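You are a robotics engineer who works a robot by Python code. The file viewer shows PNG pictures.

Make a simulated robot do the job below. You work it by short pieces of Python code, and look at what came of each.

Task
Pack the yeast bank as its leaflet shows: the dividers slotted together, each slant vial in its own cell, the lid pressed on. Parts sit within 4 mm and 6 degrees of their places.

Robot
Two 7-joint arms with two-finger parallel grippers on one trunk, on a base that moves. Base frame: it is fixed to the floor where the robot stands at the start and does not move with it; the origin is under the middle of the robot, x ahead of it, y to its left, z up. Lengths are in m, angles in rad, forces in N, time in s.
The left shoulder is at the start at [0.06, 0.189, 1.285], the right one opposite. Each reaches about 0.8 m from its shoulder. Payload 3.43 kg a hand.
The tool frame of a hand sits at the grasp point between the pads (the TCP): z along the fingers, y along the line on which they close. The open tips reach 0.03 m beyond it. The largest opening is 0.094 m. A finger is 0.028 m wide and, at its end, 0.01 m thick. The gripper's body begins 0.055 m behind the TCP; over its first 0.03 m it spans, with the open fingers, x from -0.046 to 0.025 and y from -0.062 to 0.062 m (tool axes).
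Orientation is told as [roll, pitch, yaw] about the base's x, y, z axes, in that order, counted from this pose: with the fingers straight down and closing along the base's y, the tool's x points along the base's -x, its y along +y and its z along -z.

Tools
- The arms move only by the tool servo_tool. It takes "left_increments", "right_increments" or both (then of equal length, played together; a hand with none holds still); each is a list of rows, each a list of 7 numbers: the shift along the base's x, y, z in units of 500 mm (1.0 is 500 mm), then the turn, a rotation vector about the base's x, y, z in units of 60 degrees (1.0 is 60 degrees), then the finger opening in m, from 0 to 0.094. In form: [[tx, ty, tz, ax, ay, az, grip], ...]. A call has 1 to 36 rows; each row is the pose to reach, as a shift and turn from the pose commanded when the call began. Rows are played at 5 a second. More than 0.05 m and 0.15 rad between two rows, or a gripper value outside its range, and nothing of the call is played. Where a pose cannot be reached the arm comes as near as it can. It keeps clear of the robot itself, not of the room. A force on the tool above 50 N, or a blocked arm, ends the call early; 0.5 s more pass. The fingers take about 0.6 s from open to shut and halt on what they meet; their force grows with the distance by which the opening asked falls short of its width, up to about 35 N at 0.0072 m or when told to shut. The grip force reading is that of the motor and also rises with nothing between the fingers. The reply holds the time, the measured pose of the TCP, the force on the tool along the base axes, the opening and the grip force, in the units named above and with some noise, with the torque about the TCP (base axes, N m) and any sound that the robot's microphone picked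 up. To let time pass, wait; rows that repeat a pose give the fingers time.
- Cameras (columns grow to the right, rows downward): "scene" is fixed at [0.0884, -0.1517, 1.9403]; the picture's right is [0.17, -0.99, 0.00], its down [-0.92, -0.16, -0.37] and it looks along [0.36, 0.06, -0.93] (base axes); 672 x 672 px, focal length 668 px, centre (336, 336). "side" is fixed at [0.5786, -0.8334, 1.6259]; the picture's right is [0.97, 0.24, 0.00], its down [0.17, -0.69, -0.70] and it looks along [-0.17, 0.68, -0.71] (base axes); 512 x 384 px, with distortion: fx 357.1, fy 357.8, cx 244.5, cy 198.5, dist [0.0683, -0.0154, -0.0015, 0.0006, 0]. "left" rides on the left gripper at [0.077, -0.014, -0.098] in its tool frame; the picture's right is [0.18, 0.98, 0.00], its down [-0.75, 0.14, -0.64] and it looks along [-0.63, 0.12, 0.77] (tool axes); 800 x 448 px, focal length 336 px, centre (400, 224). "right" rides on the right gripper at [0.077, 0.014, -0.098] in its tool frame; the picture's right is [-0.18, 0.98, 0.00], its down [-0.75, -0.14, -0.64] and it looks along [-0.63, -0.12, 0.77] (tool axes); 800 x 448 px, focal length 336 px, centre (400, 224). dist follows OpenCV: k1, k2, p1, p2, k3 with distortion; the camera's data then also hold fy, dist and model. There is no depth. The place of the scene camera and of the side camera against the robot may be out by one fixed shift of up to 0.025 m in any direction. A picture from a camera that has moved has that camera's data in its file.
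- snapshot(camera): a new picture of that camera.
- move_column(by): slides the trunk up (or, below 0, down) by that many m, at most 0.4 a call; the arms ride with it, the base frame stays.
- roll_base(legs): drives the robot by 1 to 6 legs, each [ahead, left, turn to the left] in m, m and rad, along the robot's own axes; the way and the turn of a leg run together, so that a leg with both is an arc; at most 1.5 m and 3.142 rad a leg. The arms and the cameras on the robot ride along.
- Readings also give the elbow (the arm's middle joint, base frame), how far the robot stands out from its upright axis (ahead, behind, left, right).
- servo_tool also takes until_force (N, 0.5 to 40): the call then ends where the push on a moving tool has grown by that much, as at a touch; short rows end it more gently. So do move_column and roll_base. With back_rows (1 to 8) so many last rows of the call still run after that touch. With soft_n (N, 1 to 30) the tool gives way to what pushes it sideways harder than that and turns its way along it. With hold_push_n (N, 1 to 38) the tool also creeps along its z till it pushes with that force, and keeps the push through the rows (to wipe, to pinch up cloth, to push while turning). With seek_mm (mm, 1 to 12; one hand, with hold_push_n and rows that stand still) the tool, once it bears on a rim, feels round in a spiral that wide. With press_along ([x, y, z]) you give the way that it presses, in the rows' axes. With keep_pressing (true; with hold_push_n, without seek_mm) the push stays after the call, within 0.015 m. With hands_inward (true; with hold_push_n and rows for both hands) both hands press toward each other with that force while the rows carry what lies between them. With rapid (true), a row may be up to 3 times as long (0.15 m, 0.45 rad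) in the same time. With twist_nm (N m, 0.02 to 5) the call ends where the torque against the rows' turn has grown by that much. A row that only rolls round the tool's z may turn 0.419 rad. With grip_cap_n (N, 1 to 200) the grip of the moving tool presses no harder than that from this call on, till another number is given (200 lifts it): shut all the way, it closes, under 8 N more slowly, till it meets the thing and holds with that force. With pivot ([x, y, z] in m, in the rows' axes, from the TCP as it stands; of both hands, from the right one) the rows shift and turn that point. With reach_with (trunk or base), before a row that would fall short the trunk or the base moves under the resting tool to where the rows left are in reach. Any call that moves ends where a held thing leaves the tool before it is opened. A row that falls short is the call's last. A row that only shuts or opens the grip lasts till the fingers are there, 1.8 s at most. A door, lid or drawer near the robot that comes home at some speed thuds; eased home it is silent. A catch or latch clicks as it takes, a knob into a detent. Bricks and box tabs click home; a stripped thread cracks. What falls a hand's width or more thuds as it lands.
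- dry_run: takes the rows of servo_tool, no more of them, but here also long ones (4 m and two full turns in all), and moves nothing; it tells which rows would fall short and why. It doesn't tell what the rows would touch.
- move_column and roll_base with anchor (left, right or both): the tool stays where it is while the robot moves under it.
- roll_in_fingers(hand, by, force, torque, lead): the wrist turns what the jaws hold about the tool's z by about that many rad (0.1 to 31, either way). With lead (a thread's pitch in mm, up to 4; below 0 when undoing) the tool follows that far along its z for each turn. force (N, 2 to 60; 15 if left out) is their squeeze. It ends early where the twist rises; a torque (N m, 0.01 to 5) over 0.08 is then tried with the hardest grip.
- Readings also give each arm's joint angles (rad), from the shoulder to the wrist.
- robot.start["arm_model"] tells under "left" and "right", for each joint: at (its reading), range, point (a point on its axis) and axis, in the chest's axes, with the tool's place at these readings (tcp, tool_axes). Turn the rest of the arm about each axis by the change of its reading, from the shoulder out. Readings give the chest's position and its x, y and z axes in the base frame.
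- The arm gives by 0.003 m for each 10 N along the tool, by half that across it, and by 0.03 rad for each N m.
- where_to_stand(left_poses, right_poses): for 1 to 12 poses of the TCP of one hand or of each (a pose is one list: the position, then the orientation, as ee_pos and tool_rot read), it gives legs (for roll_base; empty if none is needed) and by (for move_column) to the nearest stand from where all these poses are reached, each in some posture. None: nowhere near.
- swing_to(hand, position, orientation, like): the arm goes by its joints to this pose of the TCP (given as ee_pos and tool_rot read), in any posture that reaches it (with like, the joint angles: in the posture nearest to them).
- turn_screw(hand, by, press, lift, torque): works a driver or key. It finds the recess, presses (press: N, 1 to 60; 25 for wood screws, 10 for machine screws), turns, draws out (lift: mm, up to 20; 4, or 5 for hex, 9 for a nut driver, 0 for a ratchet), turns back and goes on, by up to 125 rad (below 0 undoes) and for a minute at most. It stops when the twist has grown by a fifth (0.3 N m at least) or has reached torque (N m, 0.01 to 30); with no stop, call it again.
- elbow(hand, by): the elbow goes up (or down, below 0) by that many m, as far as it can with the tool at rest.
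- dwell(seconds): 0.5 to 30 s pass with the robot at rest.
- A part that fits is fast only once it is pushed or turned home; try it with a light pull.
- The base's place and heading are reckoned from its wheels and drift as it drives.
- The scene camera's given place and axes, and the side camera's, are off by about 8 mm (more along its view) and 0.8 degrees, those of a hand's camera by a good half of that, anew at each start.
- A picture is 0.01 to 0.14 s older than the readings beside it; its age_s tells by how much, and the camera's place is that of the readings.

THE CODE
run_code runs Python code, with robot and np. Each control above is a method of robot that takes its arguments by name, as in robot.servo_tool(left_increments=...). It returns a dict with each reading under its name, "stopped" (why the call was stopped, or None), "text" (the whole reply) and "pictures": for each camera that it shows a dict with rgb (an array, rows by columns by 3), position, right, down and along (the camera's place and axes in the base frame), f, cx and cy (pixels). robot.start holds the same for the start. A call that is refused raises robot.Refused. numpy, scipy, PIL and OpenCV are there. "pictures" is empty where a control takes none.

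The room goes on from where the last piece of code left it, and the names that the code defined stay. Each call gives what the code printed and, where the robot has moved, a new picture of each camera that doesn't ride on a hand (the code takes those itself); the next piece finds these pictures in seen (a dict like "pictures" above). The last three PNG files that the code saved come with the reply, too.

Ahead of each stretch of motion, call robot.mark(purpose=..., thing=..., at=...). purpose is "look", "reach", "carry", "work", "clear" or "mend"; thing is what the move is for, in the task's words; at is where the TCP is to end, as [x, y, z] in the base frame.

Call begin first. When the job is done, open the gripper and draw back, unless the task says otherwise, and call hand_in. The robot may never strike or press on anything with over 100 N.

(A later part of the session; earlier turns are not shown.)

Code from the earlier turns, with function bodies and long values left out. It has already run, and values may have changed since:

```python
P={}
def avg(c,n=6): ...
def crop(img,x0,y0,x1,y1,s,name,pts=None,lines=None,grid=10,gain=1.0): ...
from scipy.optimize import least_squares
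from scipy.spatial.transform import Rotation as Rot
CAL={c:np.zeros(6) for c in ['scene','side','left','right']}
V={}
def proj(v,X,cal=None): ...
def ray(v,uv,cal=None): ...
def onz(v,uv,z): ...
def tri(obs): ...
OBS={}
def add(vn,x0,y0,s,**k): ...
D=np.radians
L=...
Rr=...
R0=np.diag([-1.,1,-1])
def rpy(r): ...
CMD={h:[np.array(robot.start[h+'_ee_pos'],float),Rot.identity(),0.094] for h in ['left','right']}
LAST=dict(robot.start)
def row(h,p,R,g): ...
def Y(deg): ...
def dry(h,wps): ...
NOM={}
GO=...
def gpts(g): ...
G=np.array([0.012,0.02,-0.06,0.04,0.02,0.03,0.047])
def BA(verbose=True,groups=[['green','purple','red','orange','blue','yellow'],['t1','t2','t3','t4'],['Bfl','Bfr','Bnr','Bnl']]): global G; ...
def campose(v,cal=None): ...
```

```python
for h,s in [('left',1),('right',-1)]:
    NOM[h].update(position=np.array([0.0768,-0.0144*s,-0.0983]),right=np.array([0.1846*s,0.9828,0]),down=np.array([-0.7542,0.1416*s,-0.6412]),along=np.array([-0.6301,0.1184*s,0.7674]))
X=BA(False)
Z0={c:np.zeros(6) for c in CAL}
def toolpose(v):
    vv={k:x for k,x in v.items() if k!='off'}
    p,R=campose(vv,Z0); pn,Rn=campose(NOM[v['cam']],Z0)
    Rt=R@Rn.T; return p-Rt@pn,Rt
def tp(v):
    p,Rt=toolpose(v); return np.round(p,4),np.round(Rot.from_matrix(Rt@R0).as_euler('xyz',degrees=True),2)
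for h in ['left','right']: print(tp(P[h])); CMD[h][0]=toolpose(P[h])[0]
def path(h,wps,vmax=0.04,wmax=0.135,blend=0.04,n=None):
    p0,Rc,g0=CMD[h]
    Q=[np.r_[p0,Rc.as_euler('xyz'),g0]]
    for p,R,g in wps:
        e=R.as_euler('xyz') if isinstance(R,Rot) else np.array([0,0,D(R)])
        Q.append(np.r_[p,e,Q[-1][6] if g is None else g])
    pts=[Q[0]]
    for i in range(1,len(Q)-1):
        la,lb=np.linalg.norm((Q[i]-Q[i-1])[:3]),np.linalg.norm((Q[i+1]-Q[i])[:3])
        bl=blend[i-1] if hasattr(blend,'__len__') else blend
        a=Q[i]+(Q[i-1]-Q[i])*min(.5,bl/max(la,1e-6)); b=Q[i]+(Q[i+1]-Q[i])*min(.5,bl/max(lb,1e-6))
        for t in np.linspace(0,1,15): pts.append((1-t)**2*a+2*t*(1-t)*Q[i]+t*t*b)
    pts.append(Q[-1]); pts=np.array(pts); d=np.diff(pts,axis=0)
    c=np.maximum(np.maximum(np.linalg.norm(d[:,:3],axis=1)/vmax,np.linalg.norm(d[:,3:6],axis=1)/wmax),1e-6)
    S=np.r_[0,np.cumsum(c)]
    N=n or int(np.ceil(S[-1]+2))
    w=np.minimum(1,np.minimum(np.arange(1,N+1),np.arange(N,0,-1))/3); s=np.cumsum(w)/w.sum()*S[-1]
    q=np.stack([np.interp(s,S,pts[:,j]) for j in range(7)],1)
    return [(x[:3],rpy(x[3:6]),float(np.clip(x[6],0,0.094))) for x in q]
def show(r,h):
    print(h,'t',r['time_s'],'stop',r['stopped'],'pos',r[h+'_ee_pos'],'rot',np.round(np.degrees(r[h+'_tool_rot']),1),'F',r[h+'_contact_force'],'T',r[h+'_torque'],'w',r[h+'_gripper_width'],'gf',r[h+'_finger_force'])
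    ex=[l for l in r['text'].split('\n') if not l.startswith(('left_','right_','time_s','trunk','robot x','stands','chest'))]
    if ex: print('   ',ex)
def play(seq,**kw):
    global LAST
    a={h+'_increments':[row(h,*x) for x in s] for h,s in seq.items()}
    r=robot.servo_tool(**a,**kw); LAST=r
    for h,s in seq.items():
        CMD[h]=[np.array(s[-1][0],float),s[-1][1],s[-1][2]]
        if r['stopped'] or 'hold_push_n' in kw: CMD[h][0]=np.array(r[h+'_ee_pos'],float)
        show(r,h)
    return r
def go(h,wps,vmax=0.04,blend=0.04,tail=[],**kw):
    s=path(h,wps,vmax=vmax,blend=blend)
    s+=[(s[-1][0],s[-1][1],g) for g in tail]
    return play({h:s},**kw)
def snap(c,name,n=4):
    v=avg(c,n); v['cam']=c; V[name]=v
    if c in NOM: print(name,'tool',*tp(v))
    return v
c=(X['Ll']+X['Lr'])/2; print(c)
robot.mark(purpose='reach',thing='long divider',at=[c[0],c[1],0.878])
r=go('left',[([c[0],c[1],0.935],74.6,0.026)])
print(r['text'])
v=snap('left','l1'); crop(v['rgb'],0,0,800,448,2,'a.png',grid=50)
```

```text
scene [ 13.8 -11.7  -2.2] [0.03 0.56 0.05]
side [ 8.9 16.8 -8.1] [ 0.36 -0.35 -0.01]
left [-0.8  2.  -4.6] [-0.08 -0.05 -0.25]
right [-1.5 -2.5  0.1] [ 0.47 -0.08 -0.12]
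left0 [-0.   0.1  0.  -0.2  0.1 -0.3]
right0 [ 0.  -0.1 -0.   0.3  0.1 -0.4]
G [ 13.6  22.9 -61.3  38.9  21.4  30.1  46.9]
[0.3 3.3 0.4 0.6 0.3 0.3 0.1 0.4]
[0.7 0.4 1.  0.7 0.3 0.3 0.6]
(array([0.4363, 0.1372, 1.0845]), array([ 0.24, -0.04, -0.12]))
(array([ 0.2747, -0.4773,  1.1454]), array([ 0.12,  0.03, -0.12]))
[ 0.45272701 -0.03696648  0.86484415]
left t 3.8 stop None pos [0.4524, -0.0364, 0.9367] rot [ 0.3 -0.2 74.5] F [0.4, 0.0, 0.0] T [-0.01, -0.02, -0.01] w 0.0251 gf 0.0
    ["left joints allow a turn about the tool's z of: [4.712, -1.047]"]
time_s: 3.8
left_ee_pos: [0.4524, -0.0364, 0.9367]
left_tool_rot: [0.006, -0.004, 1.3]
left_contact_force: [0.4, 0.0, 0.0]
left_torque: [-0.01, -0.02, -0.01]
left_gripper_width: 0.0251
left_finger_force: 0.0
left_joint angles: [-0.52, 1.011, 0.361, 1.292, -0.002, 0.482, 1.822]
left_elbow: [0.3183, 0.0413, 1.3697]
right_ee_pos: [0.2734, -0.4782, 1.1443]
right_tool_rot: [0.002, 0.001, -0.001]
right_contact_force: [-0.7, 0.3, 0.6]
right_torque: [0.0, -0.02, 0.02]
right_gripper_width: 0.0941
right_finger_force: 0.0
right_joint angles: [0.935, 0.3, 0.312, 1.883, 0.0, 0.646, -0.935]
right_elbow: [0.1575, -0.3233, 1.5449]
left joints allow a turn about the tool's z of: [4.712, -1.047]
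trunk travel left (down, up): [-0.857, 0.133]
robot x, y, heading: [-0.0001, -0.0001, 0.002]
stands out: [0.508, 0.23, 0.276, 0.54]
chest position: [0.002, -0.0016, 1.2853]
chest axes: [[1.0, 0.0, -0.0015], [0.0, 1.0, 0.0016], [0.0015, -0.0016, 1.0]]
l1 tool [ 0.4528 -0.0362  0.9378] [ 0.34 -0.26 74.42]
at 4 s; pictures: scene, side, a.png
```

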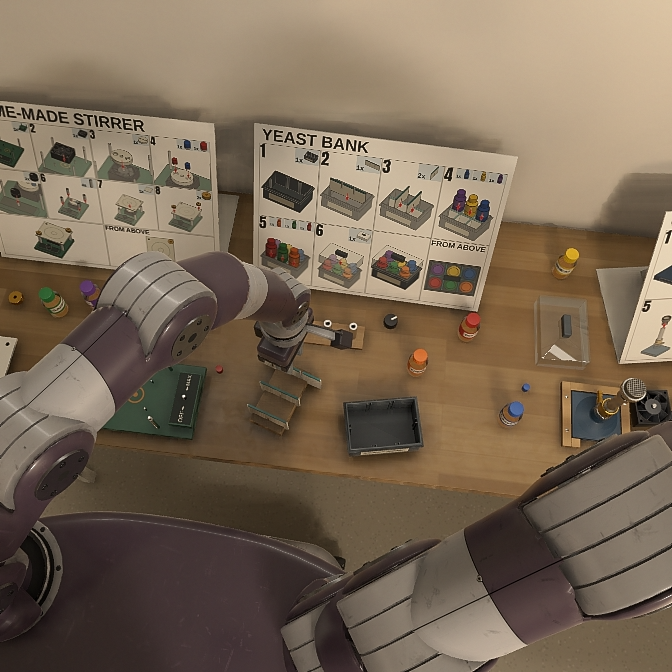

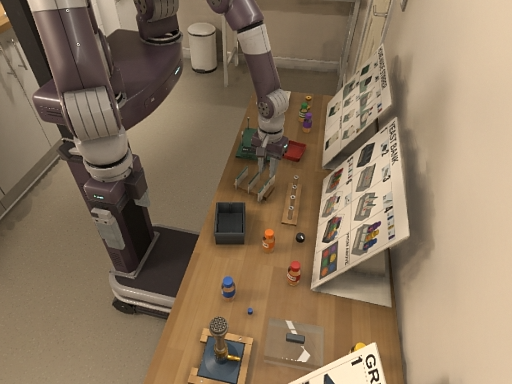

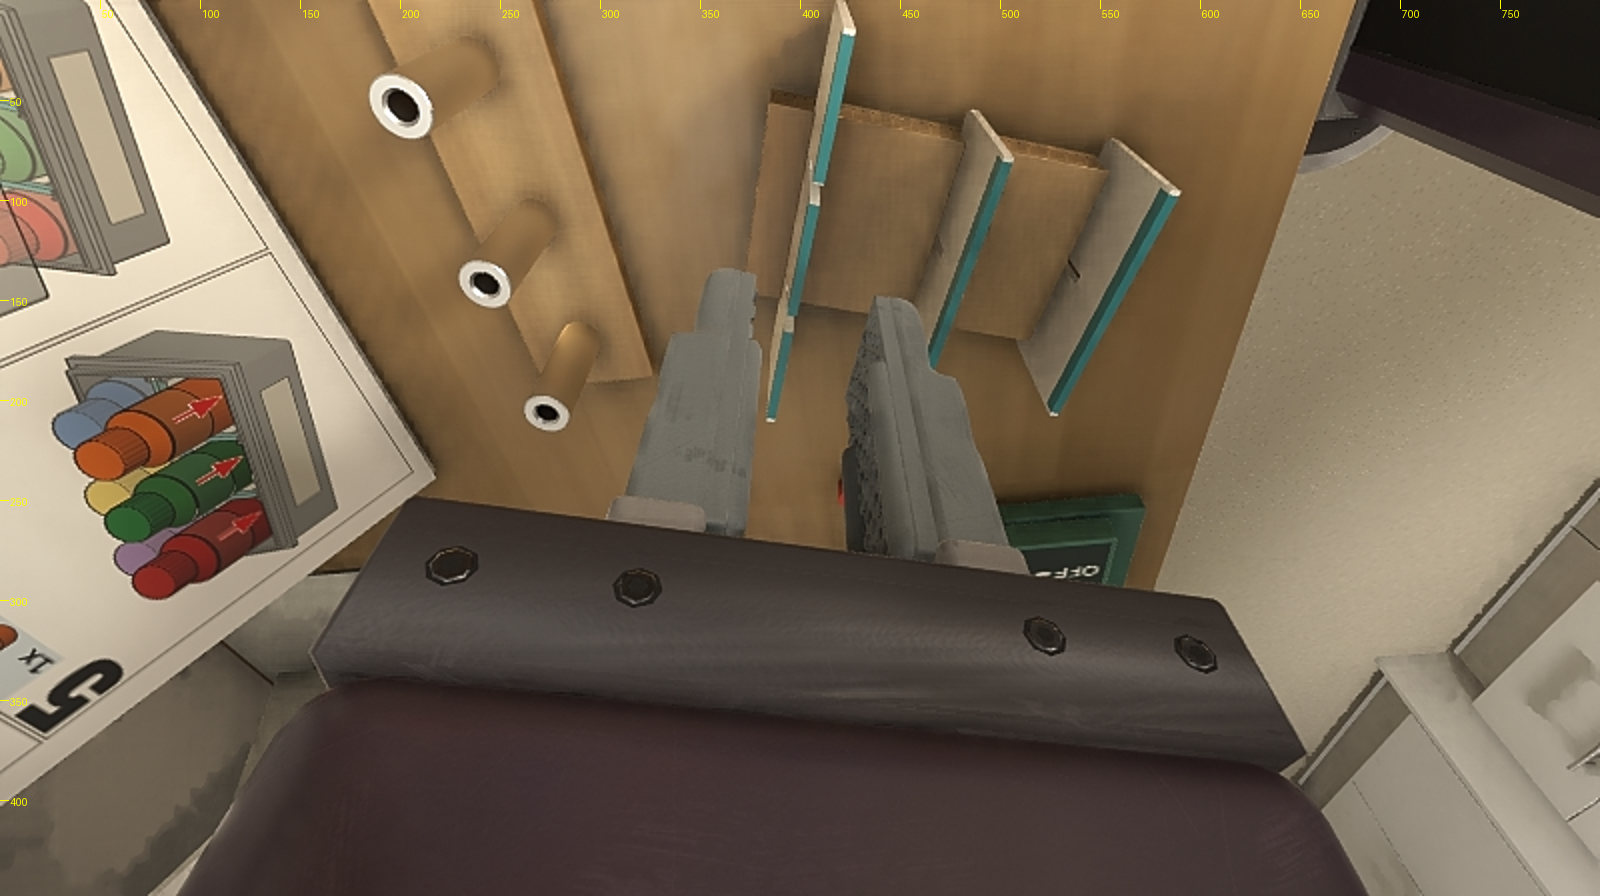

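```python
snap('right','r0b',1)
crop(v['rgb'],170,0,400,230,6,'a.png',grid=20)
crop(v['rgb'],370,0,600,230,6,'b.png',grid=20)
```

```text
r0b tool [ 0.2747 -0.4777  1.1452] [ 0.18  0.1  -0.11]
at 4 s; pictures: a.png, b.png
```

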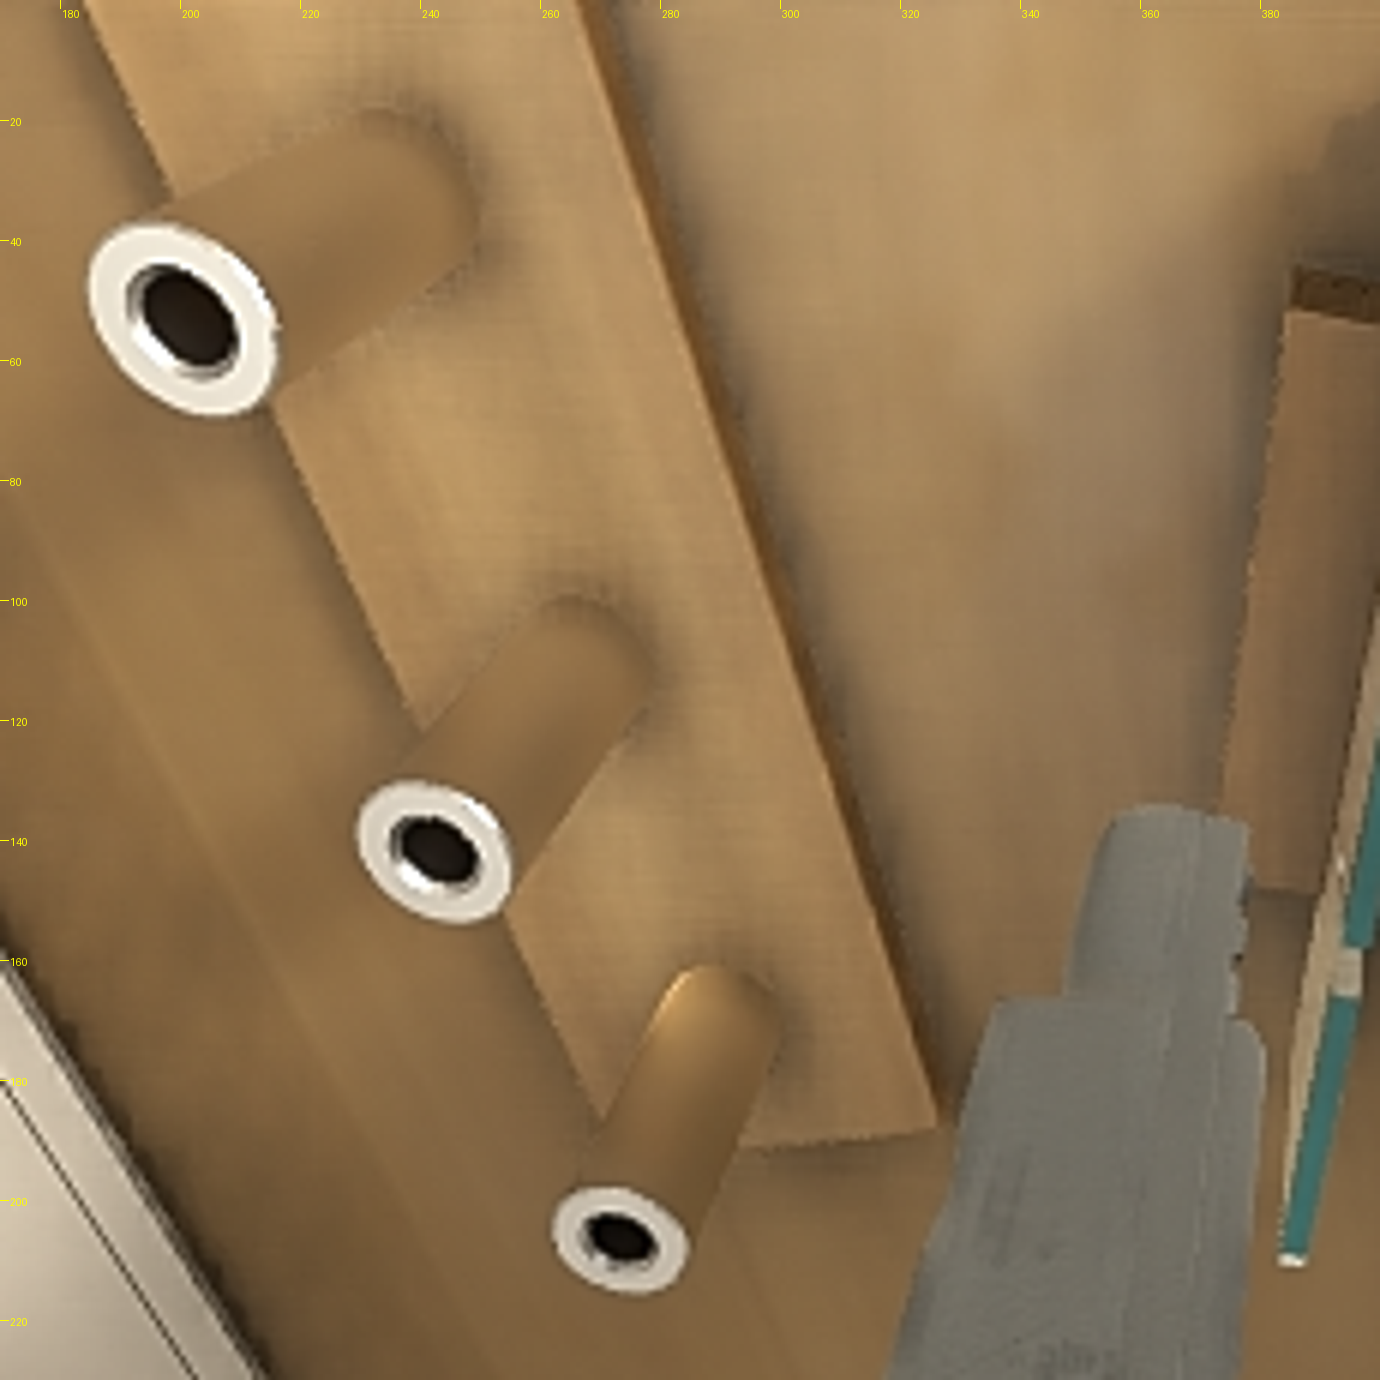

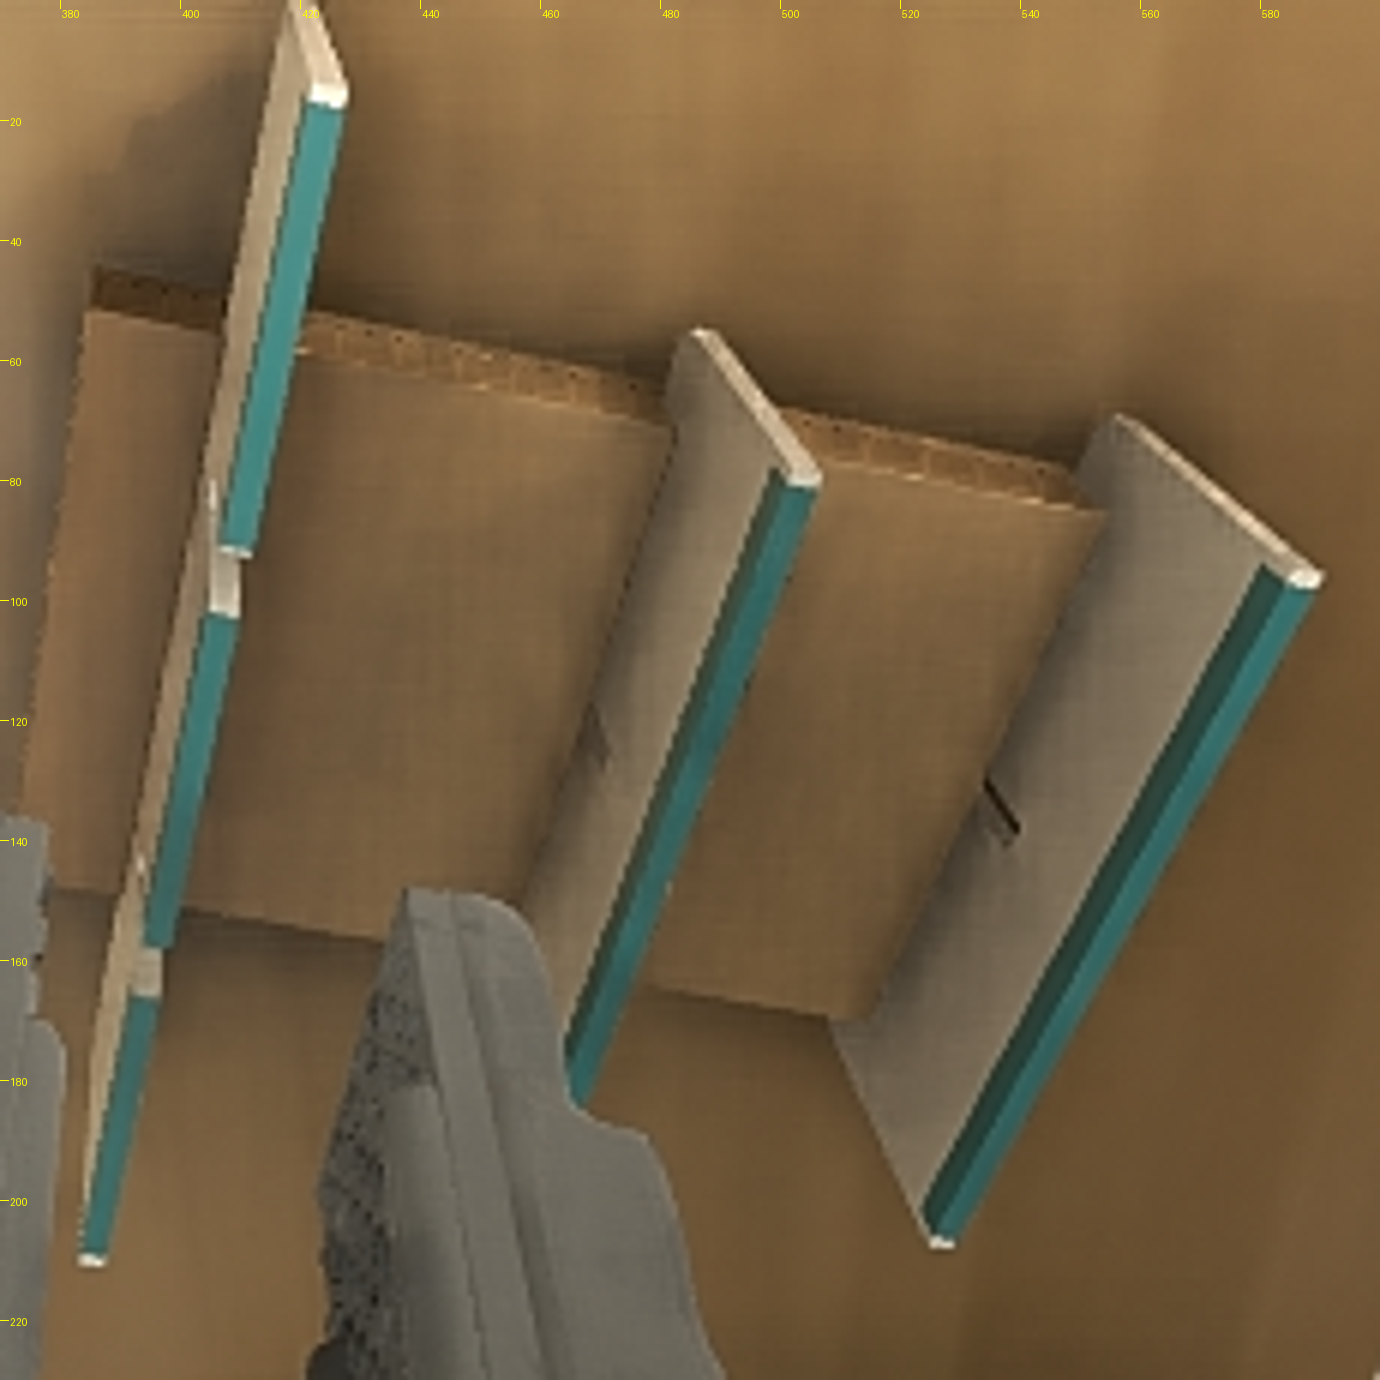

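```python
add('l1',170,0,6,t3=(184,321),t2=(435,853),t1=(620,1240),bl=(937,1125))
add('l1',370,0,6,Lr=(328,96),Ll=(92,1260),Mr=(805,479),Nr=(1305,579),Nl=(941,1243))
GO['left'].pop('fm')
X=BA()
def intool(v,Xw):
    p,R=campose(v); pn,Rn=campose(NOM[v['cam']])
    return (np.array(Xw)-p)@R@Rn.T+pn
def toolw(v):
    p,R=campose(v); pn,Rn=campose(NOM[v['cam']]); Rt=R@Rn.T; return p-Rt@pn,Rt
for n in ['Ll','Lr','Ml','Mr','Nl','Nr']: print(n,np.round(intool(v,X[n])*1000,1))
for a,b in [('Ll','Lr'),('Ml','Mr'),('Nl','Nr'),('Bfl','Bfr'),('Bnl','Bnr'),('Bfl','Bnl'),('Bfr','Bnr')]:
    d=X[a]-X[b]; print(a,b,np.linalg.norm(d),np.degrees(np.arctan2(d[1],d[0])),(X[a]+X[b])/2)
def onplane(v,uv,p0,n):
    p,d=ray(v,uv); return p+d*((p0-p)@n)/(d@n)
u=lambda X_,Y_:(370+X_/6,Y_/6)
zt=X['Lr'][2]
print('thick',np.linalg.norm(onz(v,u(309,100),zt)-onz(v,u(347,107),zt)))
for q in [(329,88),(236,556),(225,608),(158,952),(146,992),(92,1266)]: print(np.round(intool(v,onz(v,u(*q),zt))*1000,1))
n=np.array([np.sin(D(74.6)),-np.cos(D(74.6)),0])
for q in [(1115,414),(1015,838),(1105,512),(826,1017)]: print(onplane(v,u(*q),X['Nr']+n*0.0015,n))
```

```text
scene [10.8 -7.3 -2.9] [ 0.33  0.69 -0.  ]
side [ 8.9 13.6 -9.3] [ 0.32 -0.32 -0.13]
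left [-0.7  1.3 -6.4] [-0.5  -0.07 -0.36]
right [-1.7 -3.2 -1.6] [ 0.13  0.03 -0.06]
left0 [-0.1  0.3 -0.4 -0.5 -0.5 -0.3]
right0 [ 0.1 -0.1 -0.1  0.2  0.4 -0.3]
l1 [-0.  -0.4  0.3  0.3  0.4 -0. ]
G [ 13.6  23.7 -62.1  39.3  21.6  30.2  47.5]
[0.3 0.4 0.7 0.4 0.3 0.2 0.6]
[0.7 0.7 1.1 0.6 0.3 0.3 0.5]
t1 [0.5375 0.0052 0.8726] scene0:0.2 left0:0.2 right0:0.2 side0:0.2 l1:0.0
t2 [ 0.5398 -0.0395  0.8724] scene0:0.1 left0:0.3 right0:0.0 side0:0.2 l1:0.1
t3 [ 0.5419 -0.0843  0.8722] scene0:0.0 left0:0.3 right0:0.0 side0:0.2 l1:0.1
t4 [ 0.5438 -0.1292  0.8723] scene0:0.2 left0:0.3 right0:0.2 side0:0.1
bl [0.5155 0.0244 0.8262] scene0:0.4 left0:0.1 right0:0.2 l1:0.4
br [ 0.5237 -0.1501  0.8257] scene0:0.2 left0:0.3 right0:0.2 side0:0.2
Ll [0.4677 0.0168 0.8687] scene0:0.2 left0:0.1 side0:0.4 l1:0.0
Lr [ 0.4384 -0.0901  0.8681] scene0:0.3 left0:0.3 right0:0.3 side0:0.2 l1:0.3
green [0.5069 0.406  0.8913] scene0:0.2 left0:0.2 side0:0.2
purple [0.5318 0.3403 0.8913] scene0:0.3 left0:0.3 side0:0.2
nut [0.513  0.4884 0.8349] scene0:0.3 left0:0.1
hole [0.4217 0.4686 0.8383] scene0:0.0 left0:0.0
rled [0.4416 0.0922 0.8322] scene0:0.0 left0:0.1 side0:0.3
post [0.424  0.1723 0.8898] scene0:0.1 left0:0.1
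gc [0.4407 0.1149 0.827 ] scene0:0.1 left0:0.1
slc [0.6142 0.1298 0.8214] scene0:0.3 left0:0.3 side0:0.2
yellow [ 0.7416 -0.4953  0.8915] scene0:0.4 side0:0.3
red [ 0.5853 -0.3322  0.8912] scene0:0.1 side0:0.2
orange [ 0.5037 -0.2498  0.8913] scene0:0.1 side0:0.1
blue [ 0.4382 -0.4159  0.8913] scene0:0.2 right0:0.3 side0:0.2
bled [ 0.4999 -0.4444  0.8317] scene0:0.1 right0:0.1 side0:0.2
s1 [ 0.4938 -0.5148  0.8293] scene0:0.1 right0:0.1 side0:0.1
s2 [ 0.4343 -0.5179  0.8288] scene0:0.1 right0:0.1
lbr [ 0.6322 -0.3484  0.8228] scene0:0.2 right0:0.3 side0:0.5
Ml [0.4195 0.0099 0.8678] scene0:0.4 left0:0.1 side0:0.4
Mr [ 0.4001 -0.0598  0.8686] scene0:0.3 right0:0.1 side0:0.4 l1:0.1
Nl [0.376  0.0219 0.869 ] scene0:0.3 side0:0.1 l1:0.1
Nr [ 0.3569 -0.0482  0.8691] scene0:0.1 side0:0.1 l1:0.0
Bfl [ 0.4053 -0.1389  0.8684] scene0:0.1 right0:0.1 side0:0.6
Bfr [ 0.434  -0.2513  0.8686] scene0:0.6 right0:0.3 side0:0.1
Bnr [ 0.36   -0.2709  0.8685] scene0:0.6 right0:0.2 side0:0.2
Bnl [ 0.3308 -0.1593  0.8685] scene0:0.5 right0:0.3 side0:0.3
ltl [0.7771 0.0747 1.0802] scene0:0.0 side0:0.1
ltr [ 0.7866 -0.3451  1.08  ] scene0:0.3 side0:0.3
Ll [-54.9  -0.5  68.9]
Lr [55.9 -1.  69. ]
Ml [-35.3  44.   70. ]
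Mr [37.1 44.  68.8]
Nl [-35.2  89.1  69. ]
Nr [37.4 88.7 68.7]
Ll Lr 0.11086872709142033 74.69756723557369 [ 0.45303974 -0.03661862  0.86837778]
Ml Mr 0.07235079302936764 74.45778898636514 [ 0.4097831  -0.02497659  0.86818212]
Nl Nr 0.07259247615971773 74.71754116777801 [ 0.3664816  -0.01314314  0.86903243]
Bfl Bfr 0.11597245582641777 104.33308671999927 [ 0.41966273 -0.19511163  0.86848822]
Bnl Bnr 0.11537251975007691 104.66458240428075 [ 0.34536246 -0.21509774  0.86851943]
Bfl Bnl 0.07727950074506212 15.27563690074409 [ 0.36803318 -0.14911051  0.8684638 ]
Bfr Bnr 0.07660442659084302 14.833790465722968 [ 0.39699201 -0.26109886  0.86854385]
thick 0.002868170825968511
[56.5 -0.9 69. ]
[21.9 -0.6 69.1]
[17.4 -0.7 69.2]
[-16.6  -0.3  69.3]
[-21.2  -0.6  69.3]
[-56.2  -0.3  69.5]
[ 0.35815933 -0.04928587  0.8262458 ]
[ 0.36788806 -0.01396593  0.84679207]
[ 0.36011004 -0.04220386  0.83346954]
[0.37752263 0.02101215 0.82392107]
at 4 s; pictures: none, as the robot has not moved
```

```python
SIG=np.array([.001]*3+[.002]*3)
def BA(verbose=True,groups=[['green','purple','red','orange','blue','yellow'],['t1','t2','t3','t4'],['Bfl','Bfr','Bnr','Bnl'],['rled','bled'],['Ll','Lr','Ml','Mr','Nl','Nr']]):
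    global G
    names=[n for n in OBS if len(OBS[n])>1]
    X0=np.array([tri(OBS[n].items()) for n in names]); cams=list(CAL)
    byv={}
    for i,n in enumerate(names):
        for vn,uv in OBS[n].items(): byv.setdefault(vn,[]).append((i,uv))
    hv=[vn for vn in byv if V[vn]['cam'] in('left','right')]; o=31+6*len(hv)
    def res(x):
        cal={c:x[6*i:6*i+6] for i,c in enumerate(cams)}; g=x[24:31]; X=x[o:].reshape(-1,3); r=[]
        off=dict(zip(hv,x[31:o].reshape(-1,6)))
        for vn,l in byv.items():
            v=dict(V[vn]); v['off']=off.get(vn,0)
            r.append(((proj(v,X[[i for i,_ in l]],cal)-np.array([u for _,u in l]))/0.25).ravel())
        for vn in hv: r.append(off[vn]/SIG)
        gp=gpts(g)
        for h in GO:
            r.append(((proj(NOM[h],np.array([gp[k] for k in GO[h]]),cal)-(100+np.array(list(GO[h].values()))/3))/0.5).ravel())
        r.append([(g[5]-0.03)/0.001,(g[6]-0.047)/0.0003])
        for c in cams:
            sp,sr=(0.017,0.014) if c in('scene','side') else (0.004,0.006)
            r.append(cal[c][:3]/sp); r.append(cal[c][3:]/sr)
        for grp in groups:
            z=X[[names.index(g) for g in grp if g in names],2]; r.append((z-z.mean())/0.0003)
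        return np.concatenate(r)
    s=least_squares(res,np.concatenate([CAL[c] for c in cams]+[G,np.zeros(6*len(hv)),X0.ravel()]),loss='soft_l1',x_scale='jac')
    for i,c in enumerate(cams): CAL[c]=s.x[6*i:6*i+6].copy()
    G=s.x[24:31].copy()
    for vn,of in zip(hv,s.x[31:o].reshape(-1,6)): V[vn]['off']=of
    X=dict(zip(names,s.x[o:].reshape(-1,3))); print('cost',s.cost)
    for c in cams: print(c,np.round(CAL[c][:3]*1000,1),np.round(np.degrees(CAL[c][3:]),2))
    for vn in hv: print(vn,np.round(V[vn]['off']*1000,1),np.round(toolw(V[vn])[0],4),np.round(Rot.from_matrix(toolw(V[vn])[1]@R0).as_euler('xyz',degrees=True),2))
    print('G',np.round(G*1000,1)); gp=gpts(G)
    for h in GO: print(np.round(np.linalg.norm(proj(NOM[h],np.array([gp[k] for k in GO[h]]))-(100+np.array(list(GO[h].values()))/3),axis=1),1))
    if verbose:
        for n in names: print(n,np.round(X[n],4),' '.join(f"{vn}:{np.linalg.norm(proj(V[vn],X[n])[0]-uv):.1f}" for vn,uv in OBS[n].items()))
    return X
X=BA(False)
for n in ['Ll','Lr','Ml','Mr','Nl','Nr']: print(n,np.round(X[n],4),np.round(intool(v,X[n])*1000,1))
# finger profile in tool frame (near face x=0.0136)
for q in [(408,888),(490,898),(545,950),(570,1100),(645,1137),(722,1379)]:
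    print(np.round(onplane(NOM['left'],u(*q),np.array([0.0136,0,0]),np.array([1,0,0]))*1000,1))
for q in [(1250,822),(1120,815),(1062,995),(1000,997),(888,1379)]:
    print(np.round(onplane(NOM['left'],(170+q[0]/6,q[1]/6),np.array([0.0136,0,0]),np.array([1,0,0]))*1000,1))
```

```text
cost 44.25708245736274
scene [13.5 -6.5 -2.7] [0.35 0.58 0.12]
side [ 5.8 14.6 -8.4] [ 0.32 -0.15 -0.1 ]
left [-0.7  1.3 -5.4] [-0.42 -0.11 -0.24]
right [-1.3 -3.3 -0.6] [ 0.14 -0.19  0.07]
left0 [-0.4  1.1 -0.7  0.2  0.1  0.1] [0.4368 0.1369 1.0857] [ 0.25 -0.02 -0.11]
right0 [ 0.8 -1.2 -0.8  0.1  1.3 -1.5] [ 0.2735 -0.4761  1.1453] [ 0.12  0.04 -0.  ]
l1 [-0.7 -1.6  0.5 -0.6  0.6 -0.1] [ 0.4533 -0.037   0.9365] [ 0.37 -0.3  74.45]
G [ 13.6  23.5 -61.5  39.1  21.5  30.1  47.1]
[0.4 0.3 0.7 0.1 0.2 0.2 0.2]
[0.3 0.1 0.5 0.4 0.1 0.1 0.3]
Ll [0.4682 0.0166 0.867 ] [-55.3  -0.5  69.8]
Lr [ 0.4387 -0.0904  0.8669] [55.7 -0.7 69.3]
Ml [0.4197 0.0099 0.867 ] [-35.9  44.5  70. ]
Mr [ 0.4005 -0.06    0.867 ] [36.6 44.3 69.6]
Nl [0.3765 0.022  0.867 ] [-35.9  89.4  70.2]
Nr [ 0.3572 -0.0481  0.8671] [36.8 89.2 69.8]
[13.6 13.3 30.6]
[13.6 19.6 31.3]
[13.6 22.9 24.7]
[13.6 21.9  5.1]
[13.6 26.3  2.1]
[ 13.6  26.6 -20.9]
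[ 13.6 -13.1  31. ]
[ 13.6 -22.2  28.5]
[ 13.6 -23.2   3.6]
[ 13.6 -26.7   2.3]
[ 13.6 -26.8 -32.5]
at 4 s; pictures: none, as the robot has not moved
```

```python
def sync(h,v=None):
    if v is None: CMD[h][0]=np.array(LAST[h+'_ee_pos'],float); CMD[h][1]=rpy(LAST[h+'_tool_rot'])
    else:
        p,Rt=toolw(v); CMD[h][0]=p; CMD[h][1]=Rot.from_matrix(Rt@R0)
sync('left',v)
c=(X['Ll']+X['Lr'])/2
r=go('left',[([c[0],c[1],0.877],74.6,0.02)],vmax=0.025,tail=[0.02,0.0,0.0])
v=snap('left','l2'); crop(v['rgb'],200,0,700,300,3,'a.png',grid=20)
```

```text
left t 5.7 stop None pos [0.454, -0.0366, 0.8769] rot [-0.5  0.1 75.1] F [-0.1, 0.6, 0.7] T [-0.05, -0.02, -0.01] w 0.0013 gf 35.2
    ["left joints allow a turn about the tool's z of: [4.712, -1.047]"]
l2 tool [ 0.4531 -0.0374  0.876 ] [-0.41  0.2  74.97]
at 6 s; pictures: scene, side, a.png
```

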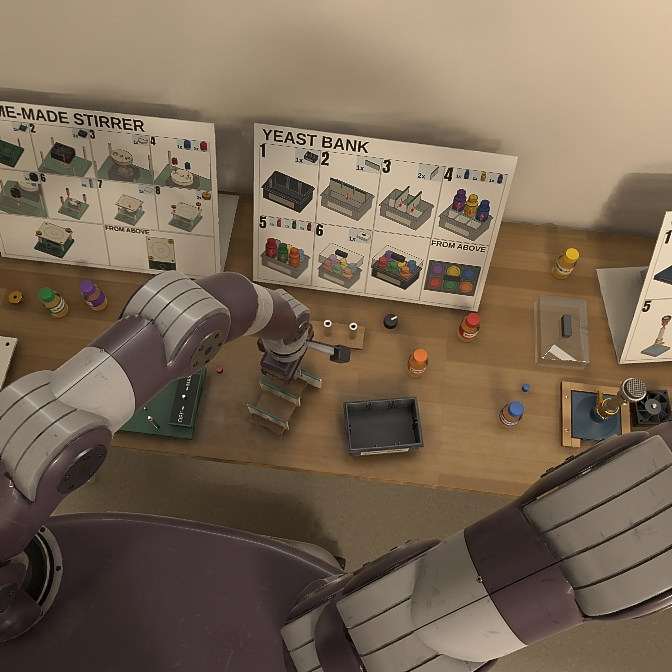

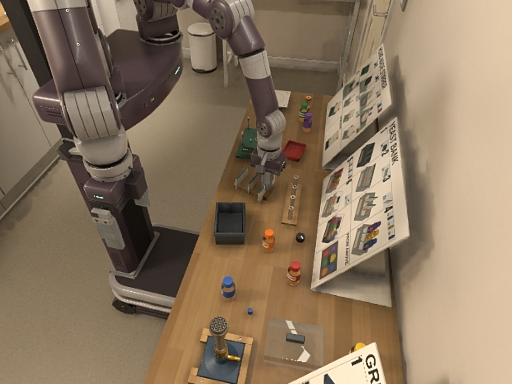

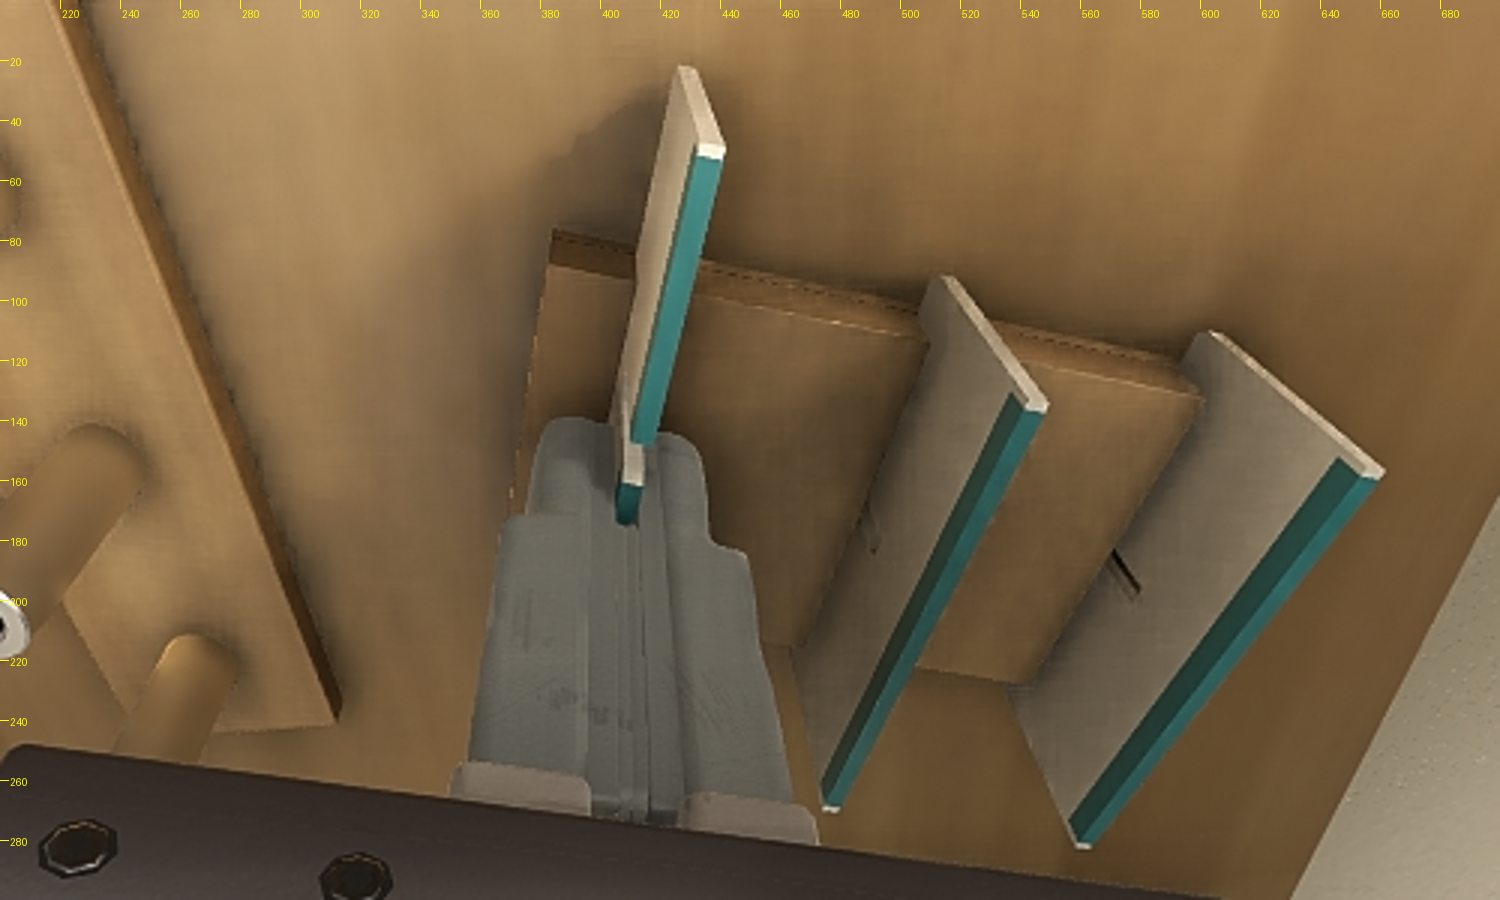

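```python
add('l2',200,0,3,Mr=(1037,406),Ml=(830,809),Nr=(1375,472),Nl=(1083,846),bl=(337,722))
X=BA(False)
CMD['left'][1]=rpy(D([-0.37,0.3,74.75]))
B=np.mean([X[k] for k in ['Bfl','Bfr','Bnl','Bnr']],0); print(B)
robot.mark(purpose='carry',thing='long divider',at=[B[0],B[1],0.876])
p=CMD['left'][0]
r=go('left',[([p[0],p[1],0.948],74.6,0.0),([B[0]+0.008,B[1]+0.02,0.945],104.5,0.0),([B[0],B[1],0.929],104.6,0.0)],vmax=0.03,blend=0.03)
v=snap('left','l3'); crop(v['rgb'],220,0,620,280,4,'a.png',grid=20,gain=1.5)
s=snap('side','s3'); crop(s['rgb'],195,160,275,260,12,'b.png',grid=20,gain=1.3)
s=snap('scene','c3'); crop(s['rgb'],320,360,460,470,10,'c.png',grid=20,gain=1.3)
```

```text
cost 47.83194187965271
scene [13.3 -6.6 -2.5] [0.33 0.6  0.13]
side [ 5.9 15.1 -8.3] [ 0.32 -0.17 -0.07]
left [-0.5  1.4 -5.3] [-0.39 -0.15 -0.24]
right [-1.4 -3.2 -0.5] [ 0.18 -0.18  0.07]
left0 [-0.4  0.9 -0.4  0.9  0.3  0.1] [0.4367 0.1369 1.0853] [ 0.25  0.02 -0.11]
right0 [ 0.6 -1.4 -0.7  0.1  1.  -1.5] [ 0.2733 -0.4764  1.1451] [ 0.11  0.04 -0.01]
l1 [-0.6 -2.   0.5 -0.5  1.6  0. ] [ 0.453  -0.0373  0.9362] [ 0.42 -0.28 74.48]
l2 [-0.   0.3 -0.1 -0.7 -1.8 -0.6] [ 0.4534 -0.0372  0.8764] [-0.51  0.15 74.93]
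G [ 13.6  23.6 -61.6  39.   21.4  30.1  47.1]
[0.4 0.3 0.6 0.2 0.1 0.1 0.3]
[0.2 0.1 0.5 0.4 0.1 0.1 0.3]
[ 0.3821694  -0.20552089  0.86698763]
left t 8.4 stop None pos [0.3796, -0.2054, 0.9276] rot [ 1.000e-01 -2.000e-01  1.047e+02] F [0.0, 0.2, -0.5] T [-0.03, -0.04, 0.02] w 0.0013 gf 35.1
    ["left joints allow a turn about the tool's z of: [5.585, -0.175]"]
l3 tool [ 0.382  -0.2052  0.927 ] [ 3.0000e-02 -2.6000e-01  1.0452e+02]
at 8 s; pictures: scene, side, a.png, b.png, c.png
```

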